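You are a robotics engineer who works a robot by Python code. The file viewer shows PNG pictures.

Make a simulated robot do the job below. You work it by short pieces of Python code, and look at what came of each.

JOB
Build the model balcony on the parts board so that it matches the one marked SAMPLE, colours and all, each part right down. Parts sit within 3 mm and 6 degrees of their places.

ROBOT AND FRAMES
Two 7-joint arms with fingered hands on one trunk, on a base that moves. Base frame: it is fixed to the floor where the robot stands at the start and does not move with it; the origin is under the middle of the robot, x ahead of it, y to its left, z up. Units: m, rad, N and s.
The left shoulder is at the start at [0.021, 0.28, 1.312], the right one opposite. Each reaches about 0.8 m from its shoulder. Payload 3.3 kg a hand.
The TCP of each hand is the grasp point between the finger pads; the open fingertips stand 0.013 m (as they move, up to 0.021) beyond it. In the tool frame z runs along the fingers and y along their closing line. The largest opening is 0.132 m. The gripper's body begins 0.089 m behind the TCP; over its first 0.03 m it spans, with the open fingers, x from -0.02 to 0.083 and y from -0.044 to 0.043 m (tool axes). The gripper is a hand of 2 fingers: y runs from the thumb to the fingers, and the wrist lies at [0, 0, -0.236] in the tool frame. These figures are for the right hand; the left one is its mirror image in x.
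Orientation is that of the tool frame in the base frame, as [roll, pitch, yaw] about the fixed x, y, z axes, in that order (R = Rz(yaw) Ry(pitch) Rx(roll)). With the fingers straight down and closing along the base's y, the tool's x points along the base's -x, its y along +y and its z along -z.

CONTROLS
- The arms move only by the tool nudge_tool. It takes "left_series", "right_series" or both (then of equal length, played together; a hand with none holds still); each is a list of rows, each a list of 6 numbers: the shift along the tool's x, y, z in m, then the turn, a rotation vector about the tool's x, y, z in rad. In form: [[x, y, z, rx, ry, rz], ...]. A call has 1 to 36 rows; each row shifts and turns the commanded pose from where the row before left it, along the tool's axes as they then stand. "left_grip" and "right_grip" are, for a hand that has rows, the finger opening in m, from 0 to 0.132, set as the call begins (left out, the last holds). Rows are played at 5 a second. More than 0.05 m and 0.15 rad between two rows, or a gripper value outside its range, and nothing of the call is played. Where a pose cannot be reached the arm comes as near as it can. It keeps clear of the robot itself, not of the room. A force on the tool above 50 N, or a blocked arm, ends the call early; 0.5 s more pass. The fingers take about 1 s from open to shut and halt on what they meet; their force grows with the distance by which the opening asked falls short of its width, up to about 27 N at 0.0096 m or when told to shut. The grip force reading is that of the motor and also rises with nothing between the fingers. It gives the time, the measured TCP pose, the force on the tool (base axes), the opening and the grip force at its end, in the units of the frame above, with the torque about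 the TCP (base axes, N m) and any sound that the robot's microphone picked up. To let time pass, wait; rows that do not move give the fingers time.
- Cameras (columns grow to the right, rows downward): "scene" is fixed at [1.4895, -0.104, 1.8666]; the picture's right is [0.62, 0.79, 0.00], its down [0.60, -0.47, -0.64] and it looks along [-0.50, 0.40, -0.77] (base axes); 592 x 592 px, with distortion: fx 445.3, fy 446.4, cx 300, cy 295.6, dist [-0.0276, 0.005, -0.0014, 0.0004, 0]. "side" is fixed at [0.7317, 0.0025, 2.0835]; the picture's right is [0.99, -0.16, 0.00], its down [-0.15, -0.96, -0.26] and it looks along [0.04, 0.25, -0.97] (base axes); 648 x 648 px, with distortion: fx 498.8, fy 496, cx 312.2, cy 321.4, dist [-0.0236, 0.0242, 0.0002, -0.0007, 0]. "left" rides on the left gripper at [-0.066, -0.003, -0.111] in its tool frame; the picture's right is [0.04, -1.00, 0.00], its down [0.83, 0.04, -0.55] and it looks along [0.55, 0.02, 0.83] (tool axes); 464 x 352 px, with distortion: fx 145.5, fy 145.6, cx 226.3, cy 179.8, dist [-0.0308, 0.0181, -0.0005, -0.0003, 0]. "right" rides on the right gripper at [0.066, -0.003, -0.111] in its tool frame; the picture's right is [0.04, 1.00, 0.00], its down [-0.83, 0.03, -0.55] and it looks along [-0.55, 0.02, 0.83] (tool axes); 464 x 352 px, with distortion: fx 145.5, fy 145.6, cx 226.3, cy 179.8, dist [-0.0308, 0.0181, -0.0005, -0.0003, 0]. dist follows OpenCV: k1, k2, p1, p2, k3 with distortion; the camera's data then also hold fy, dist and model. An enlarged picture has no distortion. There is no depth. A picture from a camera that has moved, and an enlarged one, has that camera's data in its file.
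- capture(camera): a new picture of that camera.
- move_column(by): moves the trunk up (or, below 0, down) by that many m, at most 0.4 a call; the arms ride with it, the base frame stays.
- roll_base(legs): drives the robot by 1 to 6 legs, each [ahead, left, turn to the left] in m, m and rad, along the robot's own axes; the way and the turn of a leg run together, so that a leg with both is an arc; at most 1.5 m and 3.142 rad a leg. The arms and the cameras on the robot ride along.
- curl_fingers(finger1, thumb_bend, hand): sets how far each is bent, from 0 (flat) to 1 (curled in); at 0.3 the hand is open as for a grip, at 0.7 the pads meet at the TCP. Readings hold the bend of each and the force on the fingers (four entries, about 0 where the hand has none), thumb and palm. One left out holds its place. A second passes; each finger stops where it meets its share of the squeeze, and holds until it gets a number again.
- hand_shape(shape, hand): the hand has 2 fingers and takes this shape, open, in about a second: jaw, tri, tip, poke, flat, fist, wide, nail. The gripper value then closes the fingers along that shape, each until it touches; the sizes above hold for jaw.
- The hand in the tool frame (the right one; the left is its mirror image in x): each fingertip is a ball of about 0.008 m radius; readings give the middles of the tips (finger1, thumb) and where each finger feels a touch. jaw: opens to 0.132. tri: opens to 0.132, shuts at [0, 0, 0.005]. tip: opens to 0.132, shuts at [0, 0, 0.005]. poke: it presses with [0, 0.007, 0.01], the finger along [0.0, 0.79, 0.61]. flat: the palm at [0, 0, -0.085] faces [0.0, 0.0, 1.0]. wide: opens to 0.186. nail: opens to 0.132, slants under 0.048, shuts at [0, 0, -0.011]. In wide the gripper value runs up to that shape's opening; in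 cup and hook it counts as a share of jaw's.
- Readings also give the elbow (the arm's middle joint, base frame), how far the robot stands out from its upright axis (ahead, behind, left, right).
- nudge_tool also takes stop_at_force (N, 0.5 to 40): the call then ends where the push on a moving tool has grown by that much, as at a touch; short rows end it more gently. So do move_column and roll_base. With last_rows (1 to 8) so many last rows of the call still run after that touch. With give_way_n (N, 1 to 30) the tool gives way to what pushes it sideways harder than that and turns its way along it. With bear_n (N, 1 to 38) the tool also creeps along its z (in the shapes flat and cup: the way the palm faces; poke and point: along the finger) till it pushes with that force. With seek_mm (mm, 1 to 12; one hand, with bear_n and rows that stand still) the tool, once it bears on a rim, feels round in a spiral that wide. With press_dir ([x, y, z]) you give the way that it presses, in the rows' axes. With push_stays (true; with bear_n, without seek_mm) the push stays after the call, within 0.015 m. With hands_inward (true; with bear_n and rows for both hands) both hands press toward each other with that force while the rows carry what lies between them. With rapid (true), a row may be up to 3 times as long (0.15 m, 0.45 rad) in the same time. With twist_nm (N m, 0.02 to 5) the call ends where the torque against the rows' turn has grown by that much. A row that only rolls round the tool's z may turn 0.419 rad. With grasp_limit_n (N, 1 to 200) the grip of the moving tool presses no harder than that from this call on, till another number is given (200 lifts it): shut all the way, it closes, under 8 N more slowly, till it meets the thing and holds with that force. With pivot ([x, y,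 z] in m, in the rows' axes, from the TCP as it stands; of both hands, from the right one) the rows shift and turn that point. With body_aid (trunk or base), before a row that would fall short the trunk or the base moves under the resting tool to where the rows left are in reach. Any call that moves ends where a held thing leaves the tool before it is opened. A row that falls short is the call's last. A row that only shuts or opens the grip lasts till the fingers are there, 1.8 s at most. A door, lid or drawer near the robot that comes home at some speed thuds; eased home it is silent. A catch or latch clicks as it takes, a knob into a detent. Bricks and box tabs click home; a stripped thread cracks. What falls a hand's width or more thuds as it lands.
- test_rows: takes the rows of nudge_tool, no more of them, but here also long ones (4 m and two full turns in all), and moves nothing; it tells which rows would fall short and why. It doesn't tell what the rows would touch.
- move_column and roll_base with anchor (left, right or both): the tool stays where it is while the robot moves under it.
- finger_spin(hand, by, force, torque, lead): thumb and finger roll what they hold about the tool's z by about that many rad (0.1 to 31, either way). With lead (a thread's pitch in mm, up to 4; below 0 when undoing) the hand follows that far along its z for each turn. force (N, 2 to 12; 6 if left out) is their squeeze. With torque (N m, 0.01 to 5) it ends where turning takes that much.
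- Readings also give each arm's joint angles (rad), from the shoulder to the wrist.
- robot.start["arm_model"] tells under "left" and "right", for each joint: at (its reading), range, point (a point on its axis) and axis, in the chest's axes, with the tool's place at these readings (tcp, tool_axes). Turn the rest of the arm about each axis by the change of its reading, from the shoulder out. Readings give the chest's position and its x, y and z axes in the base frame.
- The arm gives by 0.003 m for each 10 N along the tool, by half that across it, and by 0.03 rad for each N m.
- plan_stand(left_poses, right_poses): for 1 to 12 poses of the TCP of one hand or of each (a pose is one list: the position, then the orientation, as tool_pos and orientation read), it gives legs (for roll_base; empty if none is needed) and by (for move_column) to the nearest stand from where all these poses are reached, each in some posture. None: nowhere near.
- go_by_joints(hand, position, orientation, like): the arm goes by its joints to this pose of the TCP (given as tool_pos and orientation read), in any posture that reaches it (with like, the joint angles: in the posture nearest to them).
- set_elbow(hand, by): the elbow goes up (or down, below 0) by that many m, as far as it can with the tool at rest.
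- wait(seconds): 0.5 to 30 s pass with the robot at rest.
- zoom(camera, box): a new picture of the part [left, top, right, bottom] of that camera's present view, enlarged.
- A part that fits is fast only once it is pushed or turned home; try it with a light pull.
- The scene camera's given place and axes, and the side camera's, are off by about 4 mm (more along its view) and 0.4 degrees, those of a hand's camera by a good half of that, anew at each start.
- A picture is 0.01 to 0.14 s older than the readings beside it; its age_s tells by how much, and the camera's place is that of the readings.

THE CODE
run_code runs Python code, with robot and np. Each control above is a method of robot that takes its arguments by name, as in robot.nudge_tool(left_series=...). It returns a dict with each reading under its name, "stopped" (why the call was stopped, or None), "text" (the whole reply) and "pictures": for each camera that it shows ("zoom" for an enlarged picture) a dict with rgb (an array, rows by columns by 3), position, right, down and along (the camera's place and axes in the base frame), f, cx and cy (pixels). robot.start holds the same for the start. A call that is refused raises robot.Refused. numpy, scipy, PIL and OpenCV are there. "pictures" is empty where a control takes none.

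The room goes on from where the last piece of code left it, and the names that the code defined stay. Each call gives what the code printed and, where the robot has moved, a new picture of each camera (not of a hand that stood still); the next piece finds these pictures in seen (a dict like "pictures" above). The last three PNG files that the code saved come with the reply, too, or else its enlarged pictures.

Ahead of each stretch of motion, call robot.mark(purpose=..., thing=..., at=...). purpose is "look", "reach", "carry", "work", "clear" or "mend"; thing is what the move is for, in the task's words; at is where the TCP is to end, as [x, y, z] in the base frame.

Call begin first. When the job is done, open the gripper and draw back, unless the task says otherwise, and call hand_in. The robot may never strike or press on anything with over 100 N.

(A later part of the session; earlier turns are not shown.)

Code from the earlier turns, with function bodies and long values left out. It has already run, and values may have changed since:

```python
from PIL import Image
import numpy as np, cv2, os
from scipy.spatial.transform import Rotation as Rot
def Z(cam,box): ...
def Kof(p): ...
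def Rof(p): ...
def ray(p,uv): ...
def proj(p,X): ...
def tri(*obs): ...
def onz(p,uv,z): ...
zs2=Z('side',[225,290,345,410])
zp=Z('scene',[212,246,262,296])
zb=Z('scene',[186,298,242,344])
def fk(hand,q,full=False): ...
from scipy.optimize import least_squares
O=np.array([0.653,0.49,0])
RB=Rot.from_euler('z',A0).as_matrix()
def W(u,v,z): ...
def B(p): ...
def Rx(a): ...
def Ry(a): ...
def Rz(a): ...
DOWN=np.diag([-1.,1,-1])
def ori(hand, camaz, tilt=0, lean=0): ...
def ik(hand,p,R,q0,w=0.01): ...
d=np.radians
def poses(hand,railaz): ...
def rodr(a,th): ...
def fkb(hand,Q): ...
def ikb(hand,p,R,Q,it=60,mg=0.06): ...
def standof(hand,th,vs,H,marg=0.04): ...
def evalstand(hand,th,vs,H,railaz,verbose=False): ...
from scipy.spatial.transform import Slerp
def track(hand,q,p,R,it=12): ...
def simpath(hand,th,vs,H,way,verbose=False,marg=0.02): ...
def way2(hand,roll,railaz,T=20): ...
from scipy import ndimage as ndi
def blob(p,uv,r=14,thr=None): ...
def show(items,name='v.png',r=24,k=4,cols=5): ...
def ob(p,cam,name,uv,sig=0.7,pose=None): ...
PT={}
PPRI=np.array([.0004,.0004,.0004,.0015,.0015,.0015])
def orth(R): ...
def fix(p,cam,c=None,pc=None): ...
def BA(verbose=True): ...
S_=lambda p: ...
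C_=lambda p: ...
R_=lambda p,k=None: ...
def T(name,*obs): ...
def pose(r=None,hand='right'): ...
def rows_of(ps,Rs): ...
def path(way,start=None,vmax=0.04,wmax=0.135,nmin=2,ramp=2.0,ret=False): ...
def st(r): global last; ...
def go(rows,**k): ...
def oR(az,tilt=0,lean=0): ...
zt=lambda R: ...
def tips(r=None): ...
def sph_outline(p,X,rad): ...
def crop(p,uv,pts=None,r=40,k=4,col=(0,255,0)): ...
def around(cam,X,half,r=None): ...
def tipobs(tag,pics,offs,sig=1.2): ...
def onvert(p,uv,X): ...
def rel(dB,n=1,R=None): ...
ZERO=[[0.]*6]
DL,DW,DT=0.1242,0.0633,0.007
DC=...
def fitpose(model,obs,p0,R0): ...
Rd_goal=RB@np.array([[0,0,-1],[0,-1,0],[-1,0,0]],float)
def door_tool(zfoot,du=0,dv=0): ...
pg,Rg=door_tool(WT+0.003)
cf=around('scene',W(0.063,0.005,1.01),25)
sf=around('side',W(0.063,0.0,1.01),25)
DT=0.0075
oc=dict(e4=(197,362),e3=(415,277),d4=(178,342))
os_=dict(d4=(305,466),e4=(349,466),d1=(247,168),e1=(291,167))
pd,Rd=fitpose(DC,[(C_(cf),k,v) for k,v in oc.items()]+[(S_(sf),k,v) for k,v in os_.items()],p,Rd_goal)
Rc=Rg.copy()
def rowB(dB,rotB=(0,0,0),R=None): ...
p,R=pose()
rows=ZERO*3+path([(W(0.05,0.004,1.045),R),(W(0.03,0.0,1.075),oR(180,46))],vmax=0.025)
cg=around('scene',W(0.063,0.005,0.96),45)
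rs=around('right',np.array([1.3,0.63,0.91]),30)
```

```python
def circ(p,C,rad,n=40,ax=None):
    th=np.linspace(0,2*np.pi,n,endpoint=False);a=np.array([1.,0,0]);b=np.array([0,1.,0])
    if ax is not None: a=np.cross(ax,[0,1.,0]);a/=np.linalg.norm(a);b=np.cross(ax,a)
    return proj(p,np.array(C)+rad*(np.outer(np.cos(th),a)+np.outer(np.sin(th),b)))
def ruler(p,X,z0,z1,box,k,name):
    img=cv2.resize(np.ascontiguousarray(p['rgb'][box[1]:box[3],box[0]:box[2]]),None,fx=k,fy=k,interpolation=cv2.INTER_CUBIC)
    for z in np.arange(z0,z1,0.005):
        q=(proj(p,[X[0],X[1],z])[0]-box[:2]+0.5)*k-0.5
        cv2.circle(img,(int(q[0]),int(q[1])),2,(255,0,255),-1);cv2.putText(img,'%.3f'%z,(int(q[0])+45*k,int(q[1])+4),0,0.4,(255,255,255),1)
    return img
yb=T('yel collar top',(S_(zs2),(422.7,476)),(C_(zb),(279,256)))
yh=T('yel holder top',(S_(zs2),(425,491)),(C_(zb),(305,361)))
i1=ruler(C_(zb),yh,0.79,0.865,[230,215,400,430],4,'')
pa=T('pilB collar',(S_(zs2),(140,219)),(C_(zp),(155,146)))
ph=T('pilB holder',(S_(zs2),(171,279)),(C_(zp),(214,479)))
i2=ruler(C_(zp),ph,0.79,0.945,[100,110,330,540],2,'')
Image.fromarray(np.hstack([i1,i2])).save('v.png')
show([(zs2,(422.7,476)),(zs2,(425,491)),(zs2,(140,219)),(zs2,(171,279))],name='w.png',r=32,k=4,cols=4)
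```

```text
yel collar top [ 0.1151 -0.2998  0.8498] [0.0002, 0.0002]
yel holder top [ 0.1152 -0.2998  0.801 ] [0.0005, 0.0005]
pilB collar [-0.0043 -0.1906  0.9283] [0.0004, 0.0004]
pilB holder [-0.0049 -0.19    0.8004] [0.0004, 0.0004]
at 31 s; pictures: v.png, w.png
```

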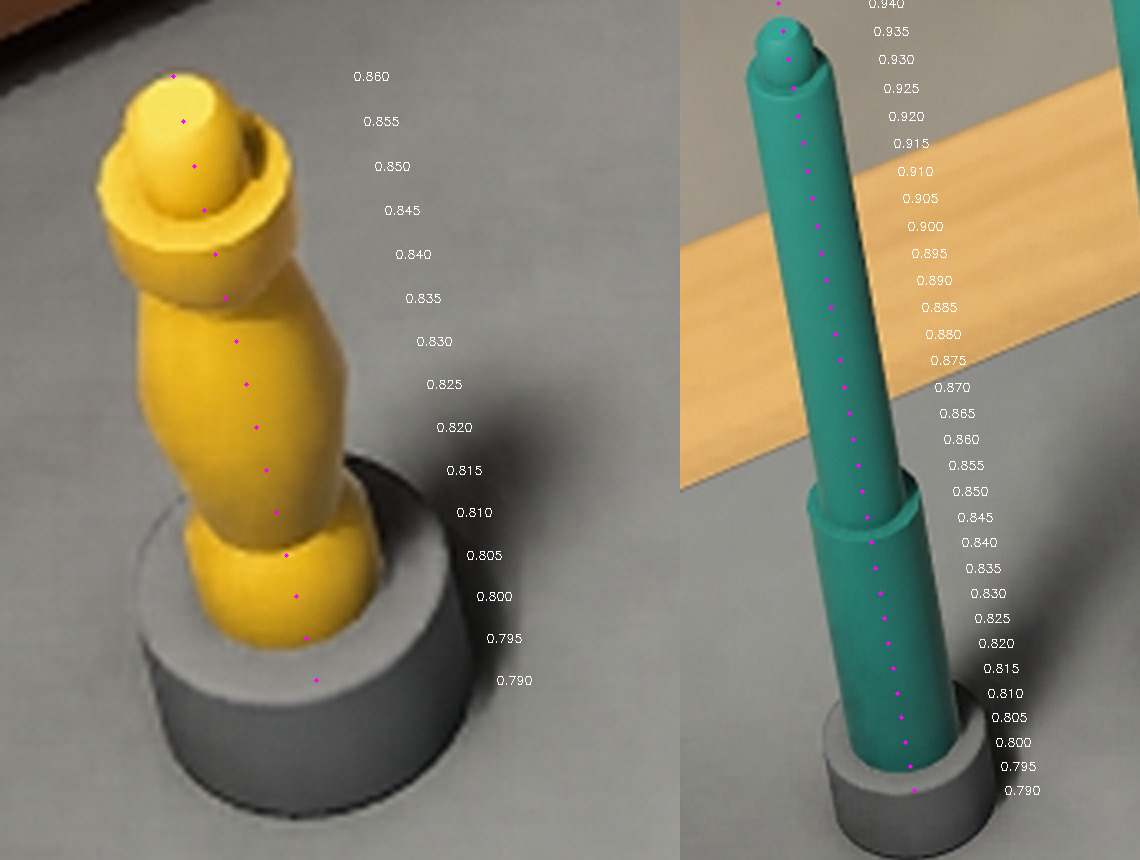

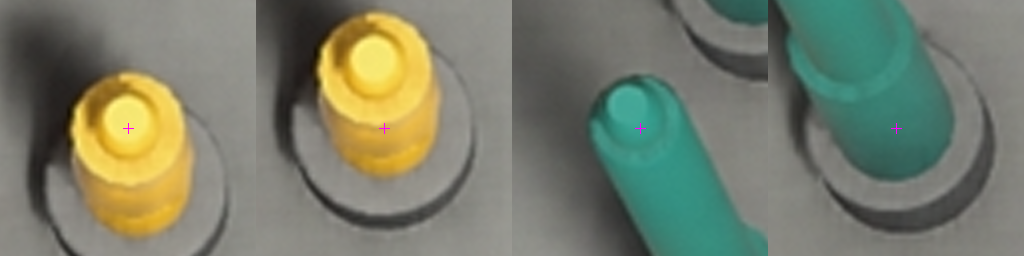

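```python
def oP(az,tilt,lean=0): return RB@Rz(d(az))@Rx(d(lean))@Ry(-d(tilt))@DOWN
def handsph(w):
    y=w/2+0.008;S=[]
    yk=np.interp(w,[0.01,0.057,0.078,0.132],[0.030,0.053,0.060,0.078]);ym=np.interp(w,[0.01,0.057,0.078,0.132],[0.047,0.062,0.066,0.072])
    for s in(1,-1):
        ch=[(y,0.005,0.0085),(yk,-0.010,0.009),(ym,-0.036,0.011),(0.03,-0.085,0.011)]
        for a,b in zip(ch[:-1],ch[1:]):
            for t in np.linspace(0,1,5): q=np.array(a)*(1-t)+np.array(b)*t;S.append([0,s*q[0],q[1],q[2]])
    for yy in(-0.025,0,0.025):
        for zz in(-0.105,-0.125): S.append([0,yy,zz,0.023])
    for zz in(-0.15,-0.18,-0.21,-0.24): S.append([0,0,zz,0.036])
    S+=[[0.068,0,-0.108,0.02],[0.04,0,-0.115,0.012]]
    return np.array(S)
BOX={'wall':([0.0535,-0.105,0.79],[0.073,0.115,1.004]),'floor':([-0.019,-0.105,0.867],[0.073,0.115,0.8775]),'base':([-0.066,-0.12,0.79],[0.073,0.13,0.803]),
 'board':([-0.12,-0.6,0.7],[0.5,0.5,0.791]),'roof':([-0.051,-0.473,0.79],[0.057,-0.24,0.842]),'chim':([-0.002,-0.366,0.8],[0.019,-0.345,0.857]),'rail':([0.18,-0.376,0.79],[0.2,-0.175,0.807])}
CYL={'pilA':(-0.0045,-0.14,0.007,0.936),'pilB':(-0.0045,-0.19,0.007,0.936),'red':(0.115,-0.25,0.007,0.857),'yel':(0.115,-0.30,0.007,0.857),'blu':(0.115,-0.35,0.007,0.857),'pot':(0.085,-0.3425,0.015,0.832)}
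def clear(ps,Rs,w,extra=None,skip=()):
    S=handsph(w)
    if extra is not None: S=np.r_[S,extra]
    out={}
    sl=Slerp(np.arange(len(ps)),Rot.from_matrix(Rs));tt=np.linspace(0,len(ps)-1,4*len(ps))
    for t,R in zip(tt,sl(tt).as_matrix()):
        p=np.array([np.interp(t,np.arange(len(ps)),np.array(ps)[:,i]) for i in range(3)])
        X=(p+S[:,:3]@R.T-O)@RB
        for n,(lo,hi) in BOX.items():
            e=(np.linalg.norm(np.maximum(0,np.maximum(np.array(lo)-X,X-np.array(hi))),axis=1)-S[:,3]).min();out[n]=min(out.get(n,9),e)
        for n,(u,v,rr,zt_) in CYL.items():
            e=(np.hypot(np.maximum(0,np.hypot(X[:,0]-u,X[:,1]-v)-rr),np.maximum(0,X[:,2]-zt_))-S[:,3]).min();out[n]=min(out.get(n,9),e)
    return {k:round(v*1000,1) for k,v in out.items() if v<0.03 and k not in skip}
def tcp_for(ballpos,R,zoff=0.005): return np.array(ballpos)-zoff*R[:,2]
Rpk=oP(15,25);Rpl=oP(-20,25)
g=tcp_for(W(0.115,-0.3497,0.8457),Rpk);pre=g+[0,0,0.035]
rows,ps,Rr=path([(W(0.07,-0.17,1.04),oP(8,35)),(pre+[0,0.012,0.04],Rpk),(pre,Rpk)],ret=True)
print(len(rows),clear(ps,Rr,0.072),clear(ps,Rr,0.025),clear([pre,g],[Rpk,Rpk],0.025))
for hv in(-0.04,0.05):
  for Rp_ in (Rpl,oP(20,25)):
    P=[pose()[0],pre,g,g+[0,0,0.05],W(0.01,-0.15,1.02),W(-0.004,hv,1.0),W(-0.004,hv,0.925)];Rs=[pose()[1],Rpk,Rpk,Rpk,Rp_,Rp_,Rp_]
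    print(robot.test_rows(right_series=rows_of(P,Rs))['text'].split('\n')[0],clear(P[4:],Rs[4:],0.02))
```

```text
13 {'wall': np.float64(28.1), 'yel': np.float64(16.1)} {'yel': np.float64(24.8), 'blu': np.float64(18.6)} {'yel': np.float64(6.1), 'blu': np.float64(4.7), 'pot': np.float64(10.2)}
every row is in reach {}
every row is in reach {}
every row is in reach {}
every row is in reach {}
at 31 s; pictures: scene, side
```

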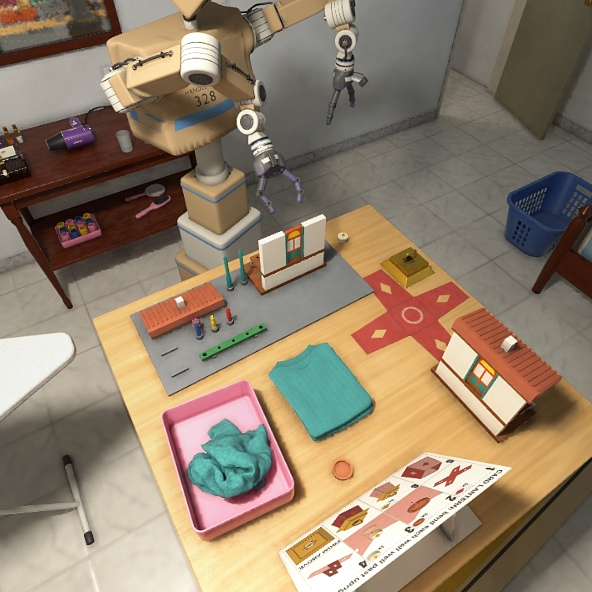

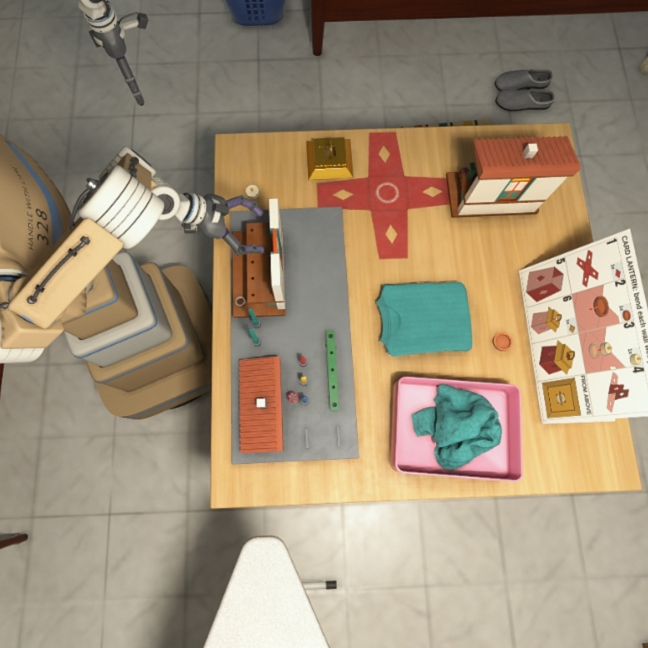

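```python
pre=g+[0,0,0.025]
rows,ps,Rr=path([(W(0.07,-0.17,1.04),oP(8,35)),(pre+[0,0.012,0.045],Rpk),(pre,Rpk)],ret=True)
robot.mark(purpose='reach',thing='blue baluster',at=list(map(float,g)))
r=go(rows,right_grip=0.026)
def fingers(half=22,hh=40):
    tp=tips();m=np.mean(tp,0)
    return around('right',m,hh),around('scene',m-[0,0,0.01],half),around('side',m-[0,0,0.01],half)
print(B(pre),r['right_fingertips'],[B(t) for t in tips()])
r1_,c1_,s1_=fingers()
```

```text
t 34.5 stop None B [ 0.1125 -0.3518  0.8759] F [-0.1, -0.9, -0.2] Tq [-0.02, -0.07, 0.03] w 0.0261 gf 0.1 q [1.473, 1.21, -2.154, 1.532, -0.489, -0.199, 0.407]
["right joints allow a turn about the tool's z of: [2.793, -3.491]"]
[ 0.113  -0.3502  0.8752] [[0.0001, 0.0212, 0.0048], [0.0001, -0.0217, 0.0049]] [array([ 0.109 , -0.3308,  0.8715]), array([ 0.1199, -0.3723,  0.8715])]
at 34 s; pictures: scene, right, side, 105_zoom.png, 106_zoom.png, 107_zoom.png
```

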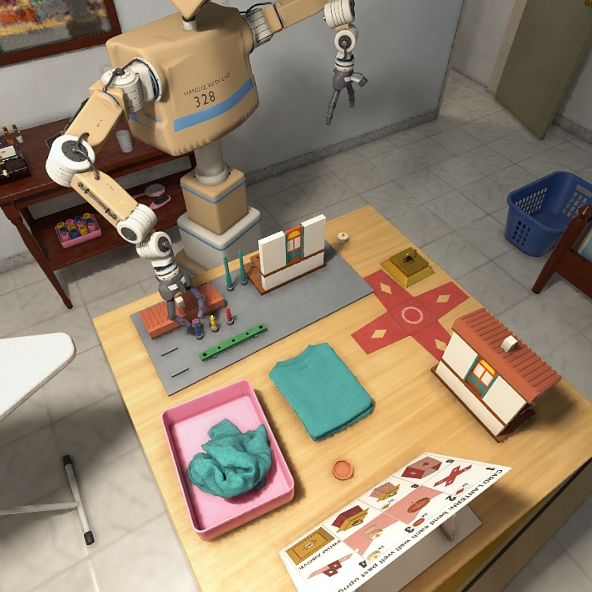

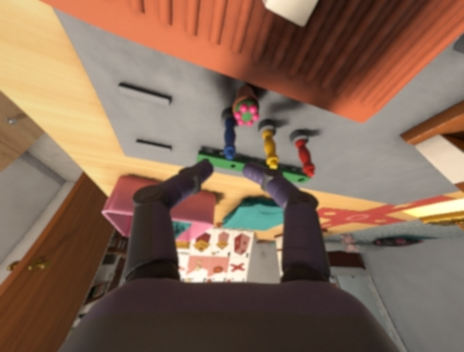

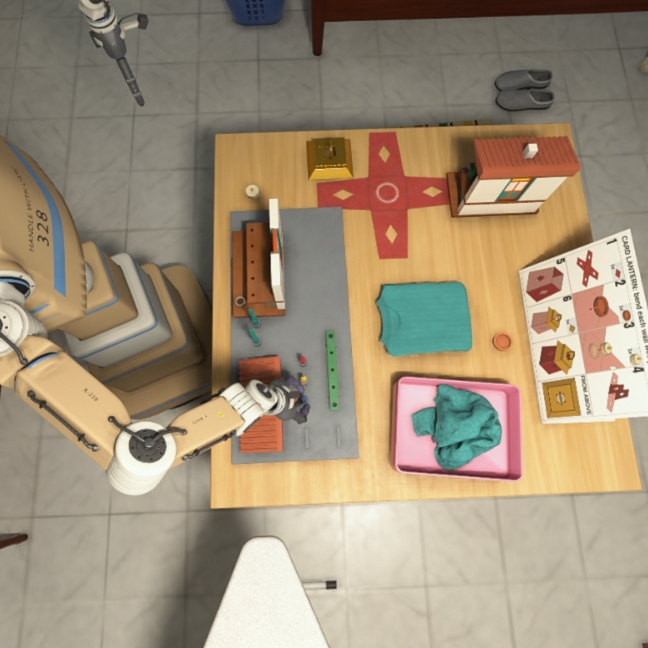

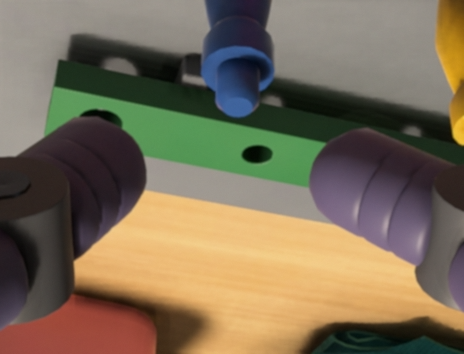

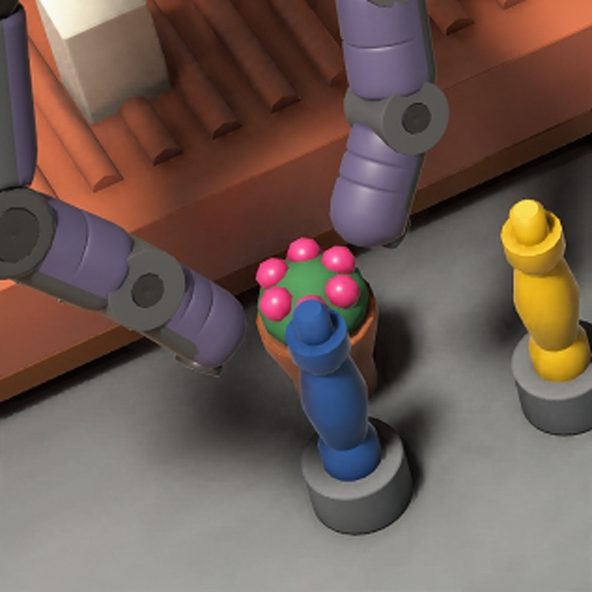

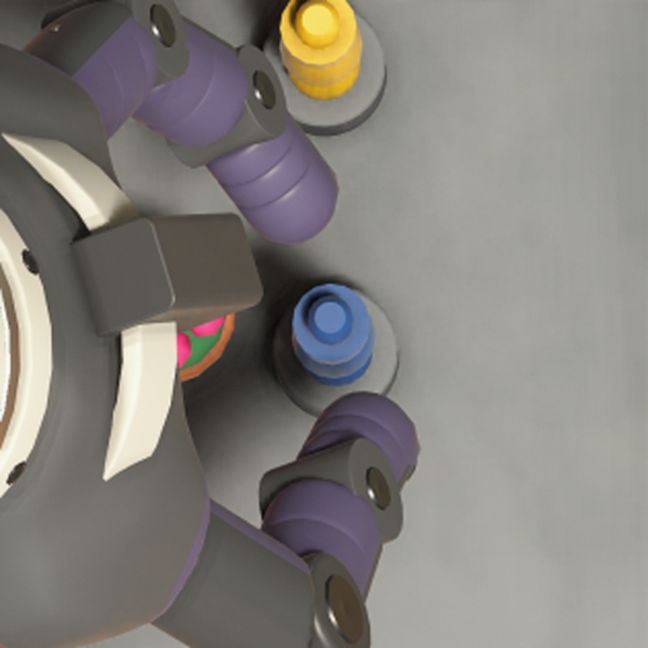

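```python
a=T('finger',(S_(s1_),(291,196)),(C_(c1_),(369,209)));b=T('thumb',(S_(s1_),(367,443)),(C_(c1_),(206,329)))
bt=T('blue top',(S_(s1_),(329,317)),(C_(c1_),(311,309)))
print(B((a+b)/2),B(np.mean(tips(),0)))
print('hand cam: blue top',proj(R_(r1_),bt),'r2',proj(R_(r1_),PT['r2']),blob(r1_,(257,154),22,0.5))
tl=[]
for X,rad in((a,0.008),(b,0.0085)):
    tl.append(np.hstack([crop(p,proj(p,X)[0],sph_outline(p,X,rad),r=80,k=2) for p in (R_(r1_),C_(c1_),S_(s1_))]))
tl.append(np.hstack([crop(p,proj(p,bt)[0],np.r_[circ(p,bt,0.0025,16),circ(p,bt-[0,0,0.008],0.0065)],r=80,k=2) for p in (R_(r1_),C_(c1_),S_(s1_))]))
Image.fromarray(np.vstack(tl)).save('v.png')
```

```text
finger [ 0.1101 -0.3313  0.8727] [0.0002, 0.0002]
thumb [ 0.1209 -0.3724  0.8724] [0.0, 0.0]
blue top [ 0.1153 -0.3498  0.8565] [0.0002, 0.0002]
[ 0.1155 -0.3519  0.8725] [ 0.1145 -0.3515  0.8715]
hand cam: blue top [[241.1202 110.5129]] r2 [[258.9282 158.548 ]] (array([256.4914, 153.8631]), 409)
at 34 s; pictures: v.png
```

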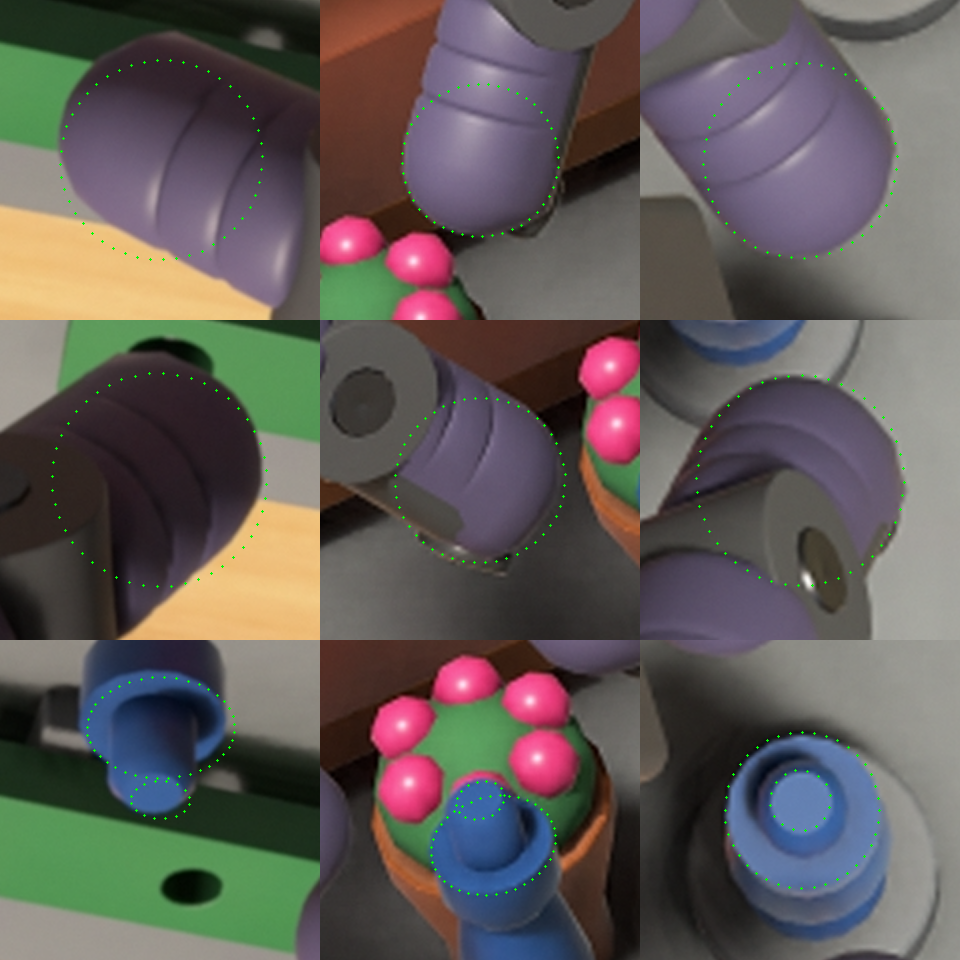

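```python
def lin(dB,n,R,ease=True):
    w=np.sin(np.pi*(np.arange(n)+0.5)/n) if ease else np.ones(n);w=w/w.sum()
    return [list(map(float,np.r_[R.T@RB@np.array(dB)*x,0,0,0])) for x in w]
rows=[list(map(float,np.array(a_)+np.array(b_))) for a_,b_ in zip(lin([0,0,-0.0267],4,Rpk),lin([0,0.002,0],2,Rpk)+ZERO*2)]
r=go(rows)
r=go(ZERO,right_grip=0.0,grasp_limit_n=15)
print(r['right_fingertips'],r['right_finger forces'],[B(t) for t in tips()])
r2_,c2_,s2_=fingers()
```

```text
t 35.7 stop None B [ 0.1138 -0.3481  0.849 ] F [-0.5, 0.6, 0.3] Tq [-0.01, -0.03, -0.02] w 0.0261 gf 0.0 q [1.382, 1.15, -2.155, 1.457, -0.407, -0.19, 0.414]
["right joints allow a turn about the tool's z of: [2.793, -3.491]"]
t 37.1 stop None B [ 0.1115 -0.3487  0.8494] F [0.0, -0.1, -0.2] Tq [-0.03, 0.0, -0.03] w 0.0105 gf 15.0 q [1.379, 1.152, -2.155, 1.461, -0.403, -0.194, 0.414]
["right joints allow a turn about the tool's z of: [2.793, -3.491]"]
[[-0.0003, 0.0124, 0.0049], [0.0004, -0.0107, 0.0045]] [13.2, 0.0, 0.0, 0.2, 13.3, 0.0] [array([ 0.1107, -0.3361,  0.8451]), array([ 0.1158, -0.3586,  0.8452])]
at 37 s; pictures: scene, right, side, 112_zoom.png, 113_zoom.png, 114_zoom.png
```

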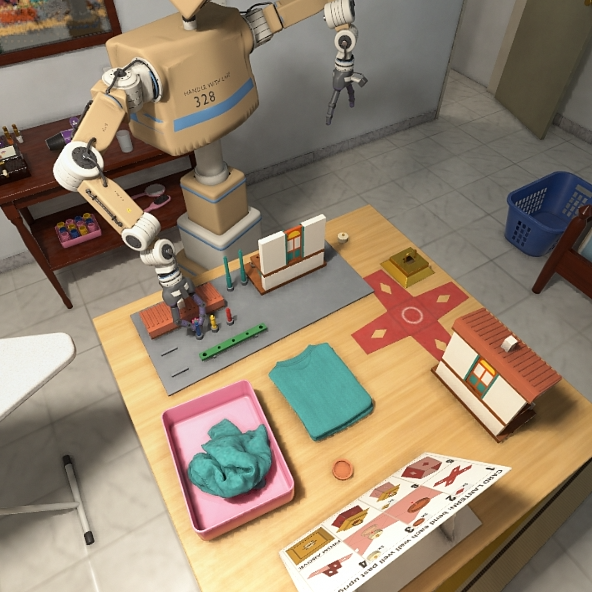

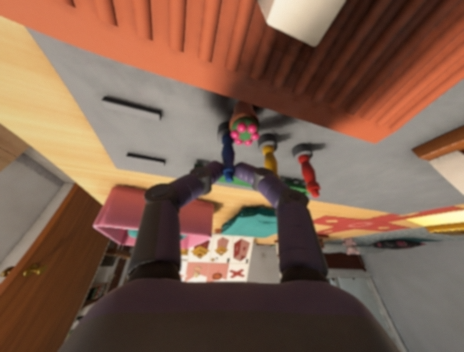

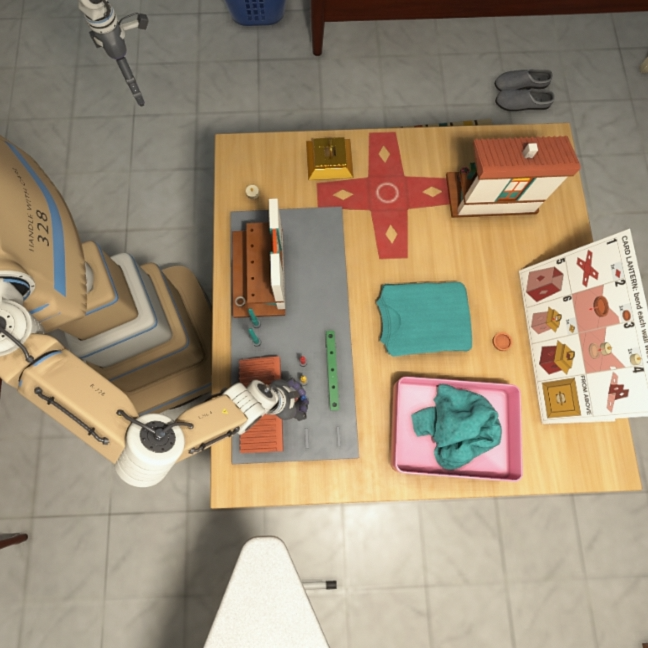

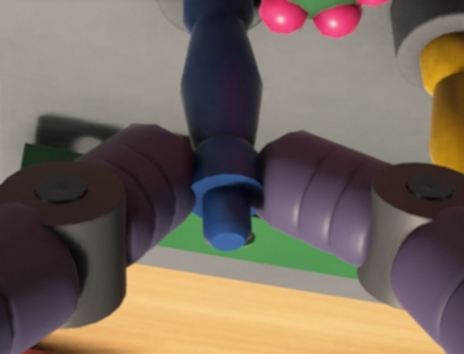

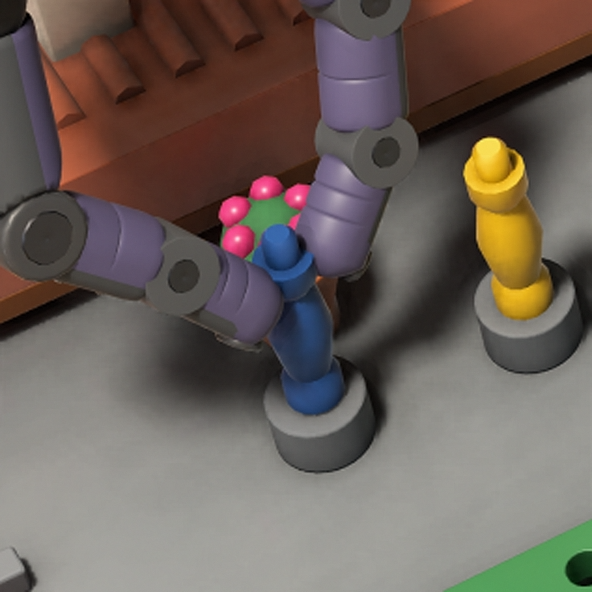

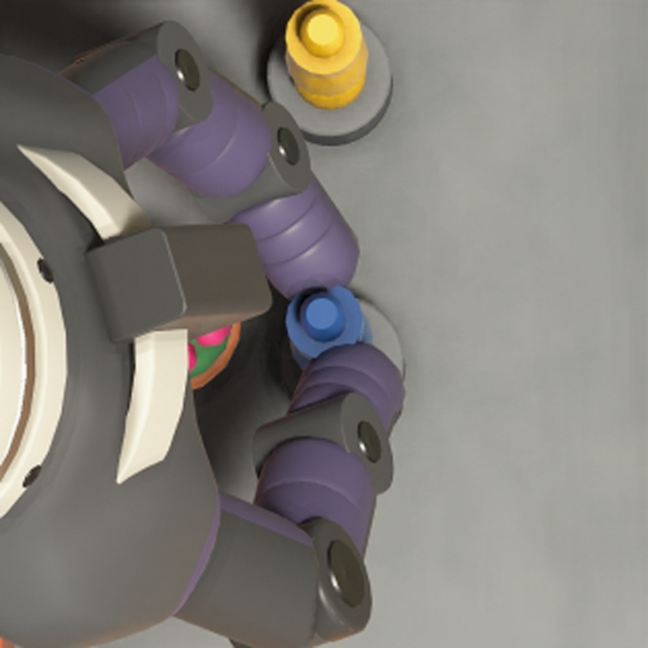

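```python
HV={i:PT['h%d'%i].copy() for i in range(1,6)};FL=0.8775
def pegsph(R,L,rad=0.007):
    return np.array([np.r_[np.array([0,0,0.005])+R.T@np.array([0,0,-s]),rad] for s in np.linspace(0,L-rad,8)])
def carry_peg(name,hole,Rpl,L,zover,hover=0.008,via=None):
    p,R=pose();b=B(p)
    tg=tcp_for(np.r_[HV[hole][:2],FL+L+hover],Rpl);bt=B(tg)
    Rm=lambda s:Slerp([0,1],Rot.from_matrix([R,Rpl]))(s).as_matrix()
    way=[(p+[0,0,0.018],R),(p+[0,0,0.045],R)]+(via or [(W(0.03,-0.2,zover),Rm(0.55)),(W(bt[0],bt[1]-0.02,zover-0.015),Rpl)])+[(tg,Rpl)]
    rows,ps,Rr=path(way,vmax=0.035,ret=True,ramp=3)
    print(len(rows),clear(ps,Rr,0.011,pegsph(R,L),skip=(name,)))
    return rows,tg,ps
rows,tg,ps=carry_peg('blu',2,Rpl,0.053,1.015)
print(np.array([B(x) for x in ps]))
```

```text
16 {'floor': np.float64(8.0), 'board': np.float64(0.9), 'pilA': np.float64(21.1), 'yel': np.float64(9.4), 'pot': np.float64(6.9)}
[[ 0.1115 -0.3487  0.8494]
 [ 0.1115 -0.3487  0.8587]
 [ 0.1115 -0.3487  0.8797]
 [ 0.1096 -0.3458  0.9119]
 [ 0.0993 -0.3301  0.9411]
 [ 0.0856 -0.3084  0.9648]
 [ 0.0707 -0.2836  0.9842]
 [ 0.0555 -0.2563  0.9999]
 [ 0.0408 -0.2267  1.0111]
 [ 0.0282 -0.1945  1.015 ]
 [ 0.0182 -0.1611  1.0139]
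 [ 0.0091 -0.1274  1.0117]
 [ 0.0008 -0.0937  1.008 ]
 [-0.0057 -0.0603  1.0005]
 [-0.0068 -0.045   0.9727]
 [-0.0063 -0.0405  0.9522]
 [-0.0058 -0.0392  0.943 ]]
at 37 s; pictures: none, as the robot has not moved
```

```python
robot.mark(purpose='carry',thing='blue baluster',at=list(map(float,tg-[0,0,0.017])))
r=go(rows)
print(r['right_fingertips'],r['right_finger forces'],B(tg))
def pegviews(L=0.053):
    m=np.mean(tips(),0)-[0,0,L*0.55]
    return around('right',m,48 if L<0.08 else 75),around('scene',m,22 if L<0.08 else 35),around('side',m,22 if L<0.08 else 35)
r3_,c3_,s3_=pegviews()
```

```text
t 41.5 stop None B [-0.0051 -0.0433  0.9444] F [-0.5, 0.2, 0.4] Tq [-0.01, 0.05, 0.0] w 0.0099 gf 15.0 q [1.745, 0.03, -2.211, 1.674, -1.234, -0.206, 2.368]
["right joints allow a turn about the tool's z of: [0.698, -5.411]"]
[[-0.0007, 0.0121, 0.0037], [0.0004, -0.0107, 0.0045]] [13.1, 0.1, 0.0, 0.1, 13.2, 0.0] [-0.0058 -0.0392  0.943 ]
at 41 s; pictures: scene, right, side, 118_zoom.png, 119_zoom.png, 120_zoom.png
```

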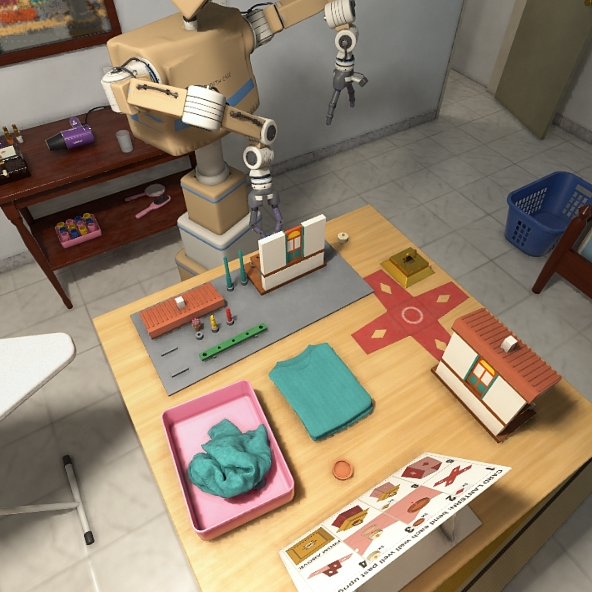

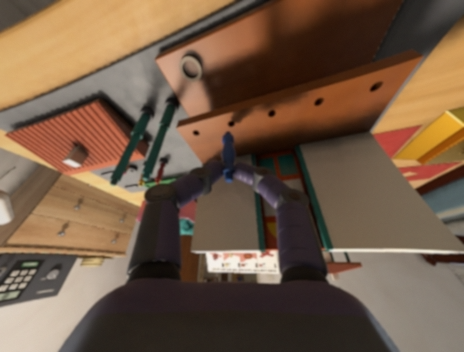

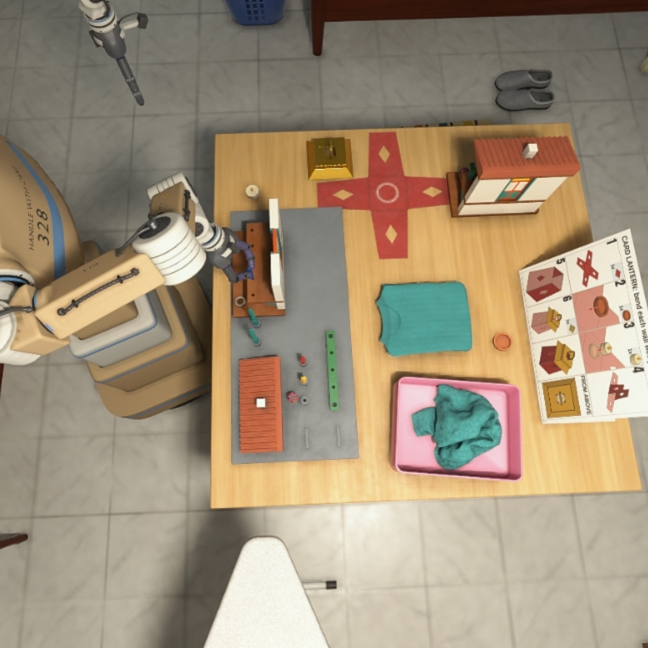

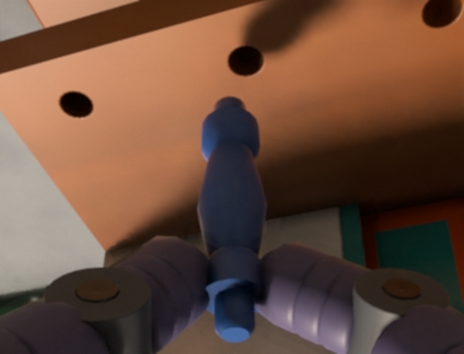

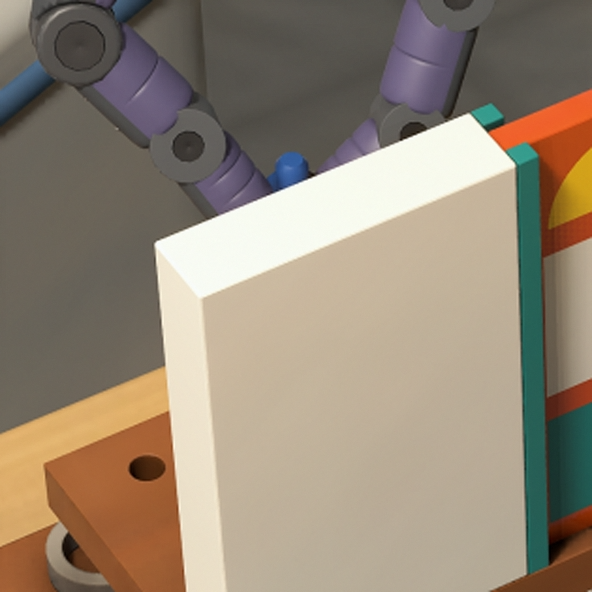

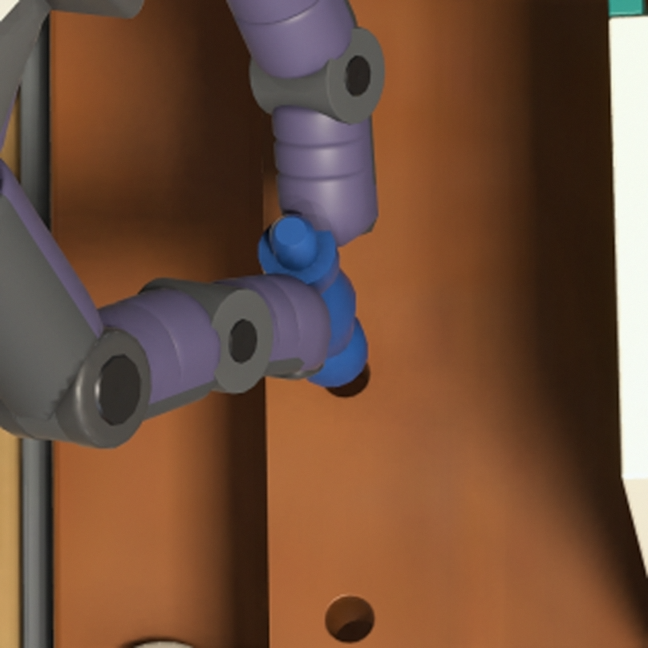

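```python
PPRI[:]=[.001,.001,.001,.002,.002,.002]
def refine(p,feats,cam='right',sig=0.5):
    def f(x):
        q=fix(p,cam,pc=x);return np.r_[np.concatenate([(proj(q,X)[0]-uv)/sig for X,uv in feats]),x/(PPRI*[1.5,1.5,1.5,1,1,1])]
    s=least_squares(f,np.zeros(6),x_scale=1e-3);print('pose corr',s.x,'res',(s.fun[:-6]*sig).round(1));return fix(p,cam,pc=s.x)
def holefeats(p,ids,r=24,cam='right'):
    q=fix(p,cam);F=[]
    for i in ids:
        uv=proj(q,HV[i])[0];g=ndi.gaussian_filter(p['rgb'].astype(float).max(2),2);x,y=int(uv[0]),int(uv[1]);k=9
        s=g[max(0,y-k):y+k+1,max(0,x-k):x+k+1];j=np.unravel_index(s.argmin(),s.shape);uv=np.array([max(0,x-k)+j[1],max(0,y-k)+j[0]])
        pp=dict(rgb=np.pad(p['rgb'],((40,40),(40,40),(0,0)),mode='edge'))
        for it in range(2): uv=blob(pp,uv+40,r,0.45)[0]-40
        F.append((HV[i],uv))
    return F
PROF={'bal':np.array([[-8,2.5],[-5,3.5],[-0.01,3.5],[0,6.5],[6,6.5],[9,4.4],[24,7.0],[39,4.4],[42,6.5],[48,6.5],[48.01,3.5],[53,3.5],[56,2.5]])/1000,
      'pil':np.array([[-8,2.5],[-5,3.5],[-0.01,3.5],[0,7],[48,7],[48.01,5.2],[125.5,5.2],[125.51,3.5],[130.5,3.5],[133.5,2.5]])/1000}
def sil(p,X,ax,prof):
    h,w=p['rgb'].shape[:2];k=3;m=np.zeros((h*k,w*k),np.uint8)
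    C=[circ(p,X+ax*s,r_,32,ax) for s,r_ in prof]
    for a,b in zip(C[:-1],C[1:]):
        cv2.fillConvexPoly(m,cv2.convexHull(np.round(((np.r_[a,b]+0.5)*k-0.5)*16).astype(np.int32)),255,shift=4)
    c=max(cv2.findContours(m,cv2.RETR_EXTERNAL,cv2.CHAIN_APPROX_NONE)[0],key=len)[:,0].astype(float)
    c=(c+0.5)/k-0.5;cs=ndi.gaussian_filter1d(c,5,axis=0,mode='wrap');t=np.roll(cs,-3,0)-np.roll(cs,3,0);t/=np.linalg.norm(t,axis=1,keepdims=True)+1e-9
    return c[::9],np.c_[-t[:,1],t[:,0]][::9]
def sdist(o,V,X,ax,prof):
    ss=np.unique(np.r_[prof[:,0],np.arange(prof[0,0],prof[-1,0],0.0005)]);rr=np.interp(ss,prof[:,0],prof[:,1])
    t=(((X-o)@ax)+ss[None,:])/(V@ax)[:,None];Q=o+t[...,None]*V[:,None,:]-(X+ss[:,None]*ax)[None]
    return (np.linalg.norm(Q,axis=2)-rr).min(1)
def occl(p,uv,depth,w):
    S=handsph(w);pp,R=pose();X=pp+S[:,:3]@R.T;o=np.array(p['position']);V=np.array([ray(p,u)[1] for u in uv])
    t=(X-o)@V.T;dist=np.linalg.norm((X-o)[:,None]-t[...,None]*V[None],axis=2)
    own=np.linalg.norm(X-o,axis=1)<0.045
    return ((dist<S[:,3:4]+0.001)&(t<depth+0.006)&(t>0)&~own[:,None]).any(0)
def fitpeg(views,X,ax,kind,pts=(),rng_=(6,4,2.5),mask=None,name='v.png',w=0.011):
    prof=PROF[kind];ax=ax/np.linalg.norm(ax)
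    for rg in rng_:
        data=[]
        for vi,p in enumerate(views):
            c,n=sil(p,X,ax,prof);h,w_=p['rgb'].shape[:2]
            ok=(c[:,0]>8)&(c[:,1]>8)&(c[:,0]<w_-8)&(c[:,1]<h-8)&~occl(p,c,np.linalg.norm(X+ax*prof[-1,0]*0.6-p['position']),w)
            if mask and mask[vi]: ok&=mask[vi](c)
            c,n=c[ok],n[ok];ts=np.arange(-rg,rg+.01,0.25);g=np.sqrt(p['rgb'].astype(np.float32))
            def smp(t): q=c[:,None]+n[:,None]*t[None,:,None];return cv2.remap(g,q[...,0].astype(np.float32),q[...,1].astype(np.float32),cv2.INTER_LINEAR)
            G=np.linalg.norm(smp(ts+1)-smp(ts-1),axis=2);j=G.argmax(1);good=(G.max(1)>0.8)&(j>0)&(j<len(ts)-1)
            e=(c+n*ts[j][:,None])[good];data.append((p,e,np.array([ray(p,u)[1] for u in e])))
        def un(x): return X+x[:3],Rot.from_rotvec([x[3],x[4],0]).apply(ax)
        def f(x):
            X_,a_=un(x);return np.concatenate([sdist(np.array(p['position']),V,X_,a_,prof)/0.0002 for p,e,V in data]+[(proj(p,X_+a_*s)[0]-np.array(uv))/0.4 for p,s,uv in pts])
        s=least_squares(f,np.zeros(5),x_scale=[1e-3]*3+[1e-2]*2,loss='soft_l1',diff_step=None,jac='3-point');X,ax=un(s.x)
    tl=[]
    for p,e,V in data:
        c,_=sil(p,X,ax,prof);ce_=(c.max(0)+c.min(0))/2;r_=max((c.max(0)-c.min(0)).max()/2+25,80);k=250/r_
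        t=crop(p,ce_,c,r=r_,k=k);M=np.array([[k,0,-k*(ce_[0]-r_)],[0,k,-k*(ce_[1]-r_)]])
        for q in e: cv2.circle(t,tuple(int(round(x)) for x in M@np.r_[q,1]),1,(255,0,255),-1)
        tl.append(cv2.resize(t,(500,500)))
    Image.fromarray(np.hstack(tl)).save(name)
    print('median res mm',np.median(np.abs(s.fun))*0.2,'shoulder',B(X),'axis',RB.T@ax,'tip',B(X+ax*prof[0,0]))
    return X,ax
h3_=refine(r3_,holefeats(r3_,[1,2,3]))
top=T('top',(h3_,(234,333)),(C_(c3_),(291,160)),(S_(s3_),(291,235)))
bot=T('shoulder',(h3_,(230,128)),(S_(s3_),(331,352)));print(np.linalg.norm(top-bot))
X,ax=fitpeg([h3_,S_(s3_)],bot,top-bot,'bal',pts=[(C_(c3_),0.056,(291,160))]);print(B(HV[2]))
```

```text
pose corr [-0.0009  0.0029 -0.0005 -0.0013 -0.0006 -0.0068] res [ 1.9 -3.2 -4.   3.8  2.  -0.6]
top [-0.0033 -0.0429  0.9534] [0.0004, 0.0004, 0.0001]
shoulder [-0.0033 -0.0442  0.9   ] [0.0001, 0.0001]
0.05337464633479472
median res mm 0.15941125760618327 shoulder [-0.0035 -0.0443  0.9003] axis [0.0077 0.0179 0.9998] tip [-0.0035 -0.0444  0.8923]
[-0.0038 -0.0399  0.8775]
at 41 s; pictures: v.png
```

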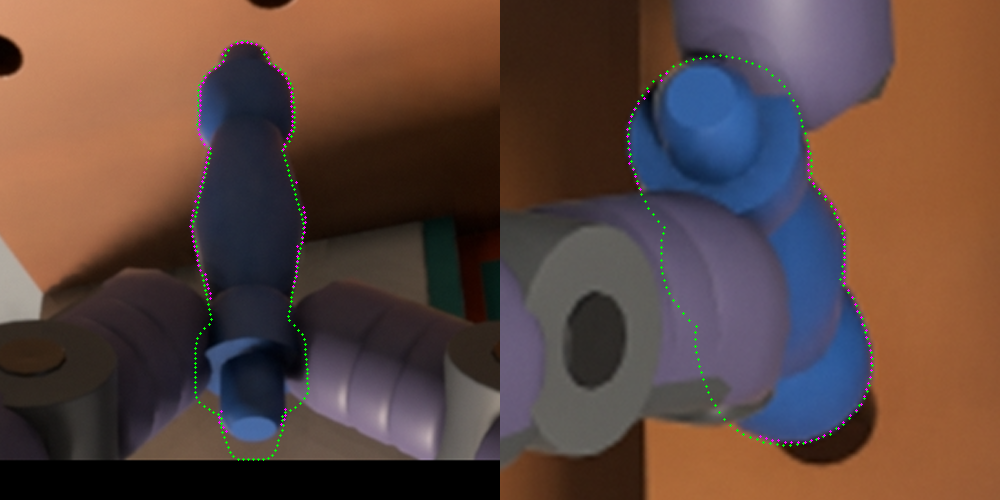

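```python
def rimfit(q,C,rad,rngs=(9,4,2),dark=True,ax=None):
    c0=circ(q,C,rad,48,ax);m=c0.mean(0);t=np.roll(c0,-1,0)-np.roll(c0,1,0);n=np.c_[t[:,1],-t[:,0]];n/=np.linalg.norm(n,axis=1,keepdims=True);n*=np.sign(((c0-m)*n).sum(1))[:,None]
    g=np.sqrt(q['rgb'].astype(np.float32).max(2));sh=np.zeros(3);h,w=g.shape
    for rg in rngs:
        c=c0+sh[:2]+n*sh[2];ts=np.arange(-rg,rg+.01,0.25)
        def smp(t): z=c[:,None]+n[:,None]*t[None,:,None];return cv2.remap(g,z[...,0].astype(np.float32),z[...,1].astype(np.float32),cv2.INTER_LINEAR,borderMode=cv2.BORDER_REPLICATE)
        G=(smp(ts+1)-smp(ts-1))*(1 if dark else -1);j=G.argmax(1);wt=np.clip(G.max(1)/np.percentile(G.max(1),60),0,1)*((c[:,0]>2)&(c[:,1]>2)&(c[:,0]<w-3)&(c[:,1]<h-3))
        s=least_squares(lambda x:np.r_[wt*(n@x[:2]+x[2]-ts[j]),(sh[2]+x[2])*1.0],np.zeros(3),loss='cauchy',f_scale=0.7);sh+=s.x
    return proj(q,C)[0]+sh[:2],sh[2]
def holefeats(p,ids,cam='right'):
    q=fix(p,cam);F=[]
    for i in ids:
        uv,dr=rimfit(q,HV[i],0.0041);F.append((HV[i],uv))
    return F
def handcorr(ids,box):
    p=Z('right',box);F=holefeats(p,ids);q=refine(p,F)
    show([(p,uv) for X,uv in F],name='h.png',r=20,k=4,cols=len(F))
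    Rg=orth(Rof(fix(p,'right')));return np.r_[Rg@(q['position']-fix(p,'right')['position']),Rot.from_matrix(Rof(q)@Rg.T).as_rotvec()]
pc3=handcorr([1,2,3,4,5],[180,70,395,150]);h3_=fix(r3_,'right',pc=pc3)
print(holefeats(r3_,[1,2]),proj(h3_,[HV[1],HV[2]]))
# profile on the standing yellow one
yt=T('yel top',(S_(s2_),(322,32)),(C_(c2_),(491,146)))
views=[C_(c2_),C_(zb)]
Xy=np.r_[yt[:2],0.8015]
tl=[crop(p,proj(p,Xy+[0,0,0.025])[0],sil(p,Xy,np.array([0,0,1.]),PROF['bal'][3:])[0],r=125,k=3) for p in views]
Image.fromarray(np.hstack(tl)).save('v.png')
```

```text
pose corr [ 0.0002  0.0015 -0.0006  0.0006 -0.0004  0.0009] res [-0.1  0.1  0.1  0.2  0.2  0.  -0.  -0.1 -0.  -0.1]
[(array([0.6399, 0.4061, 0.8776]), array([ 75.9288, 104.4331])), (array([0.6448, 0.4507, 0.8775]), array([245.3138,  60.877 ]))] [[ 75.3599 103.7857]
 [245.0159  60.2654]]
yel top [ 0.1152 -0.2999  0.8569] [0.0006, 0.0006]
at 41 s; pictures: h.png, v.png
```

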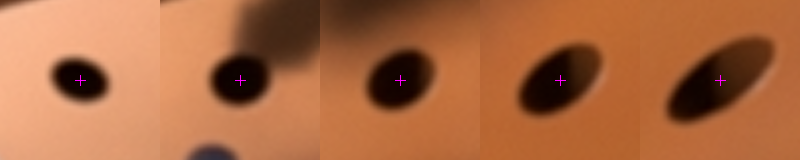

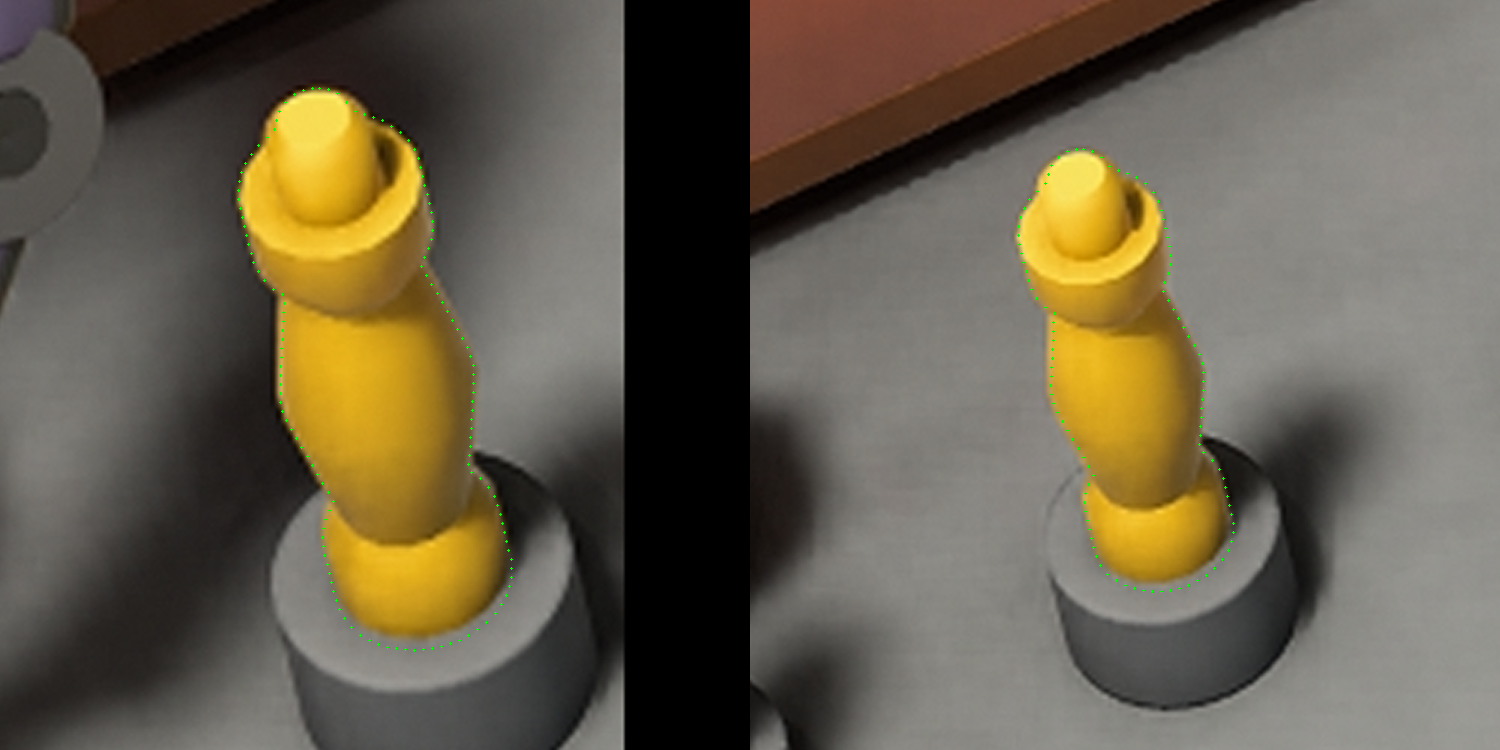

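```python
PROF['bal']=np.array([[-8,2.6],[-5,3.5],[-0.01,3.5],[0,6.3],[4.5,6.4],[7.5,4.5],[22.5,7.2],[37.5,4.5],[40.5,6.3],[46.2,6.4],[46.21,3.5],[51.5,3.5],[54,2.6]])/1000
top=T('top',(h3_,(234,333)),(C_(c3_),(291,160)),(S_(s3_),(291,235)))
X,ax=fitpeg([h3_,S_(s3_)],bot,top-bot,'bal',pts=[(C_(c3_),0.054,(291,160)),(h3_,0.054,(234,333)),(S_(s3_),0.054,(291,235))]);print(B(HV[2]))
print(rimfit(S_(s3_),HV[1],0.0041),proj(S_(s3_),HV[1]))
```

```text
top [-0.0036 -0.0422  0.9525] [0.0002, 0.0002, 0.0003]
median res mm 0.15917785479305052 shoulder [-0.0034 -0.0436  0.8989] axis [-0.0048  0.0305  0.9995] tip [-0.0033 -0.0438  0.8909]
[-0.0038 -0.0399  0.8775]
(array([349.365 , 618.7983]), np.float64(0.7246701324528779)) [[347.2661 618.2545]]
at 41 s; pictures: v.png
```

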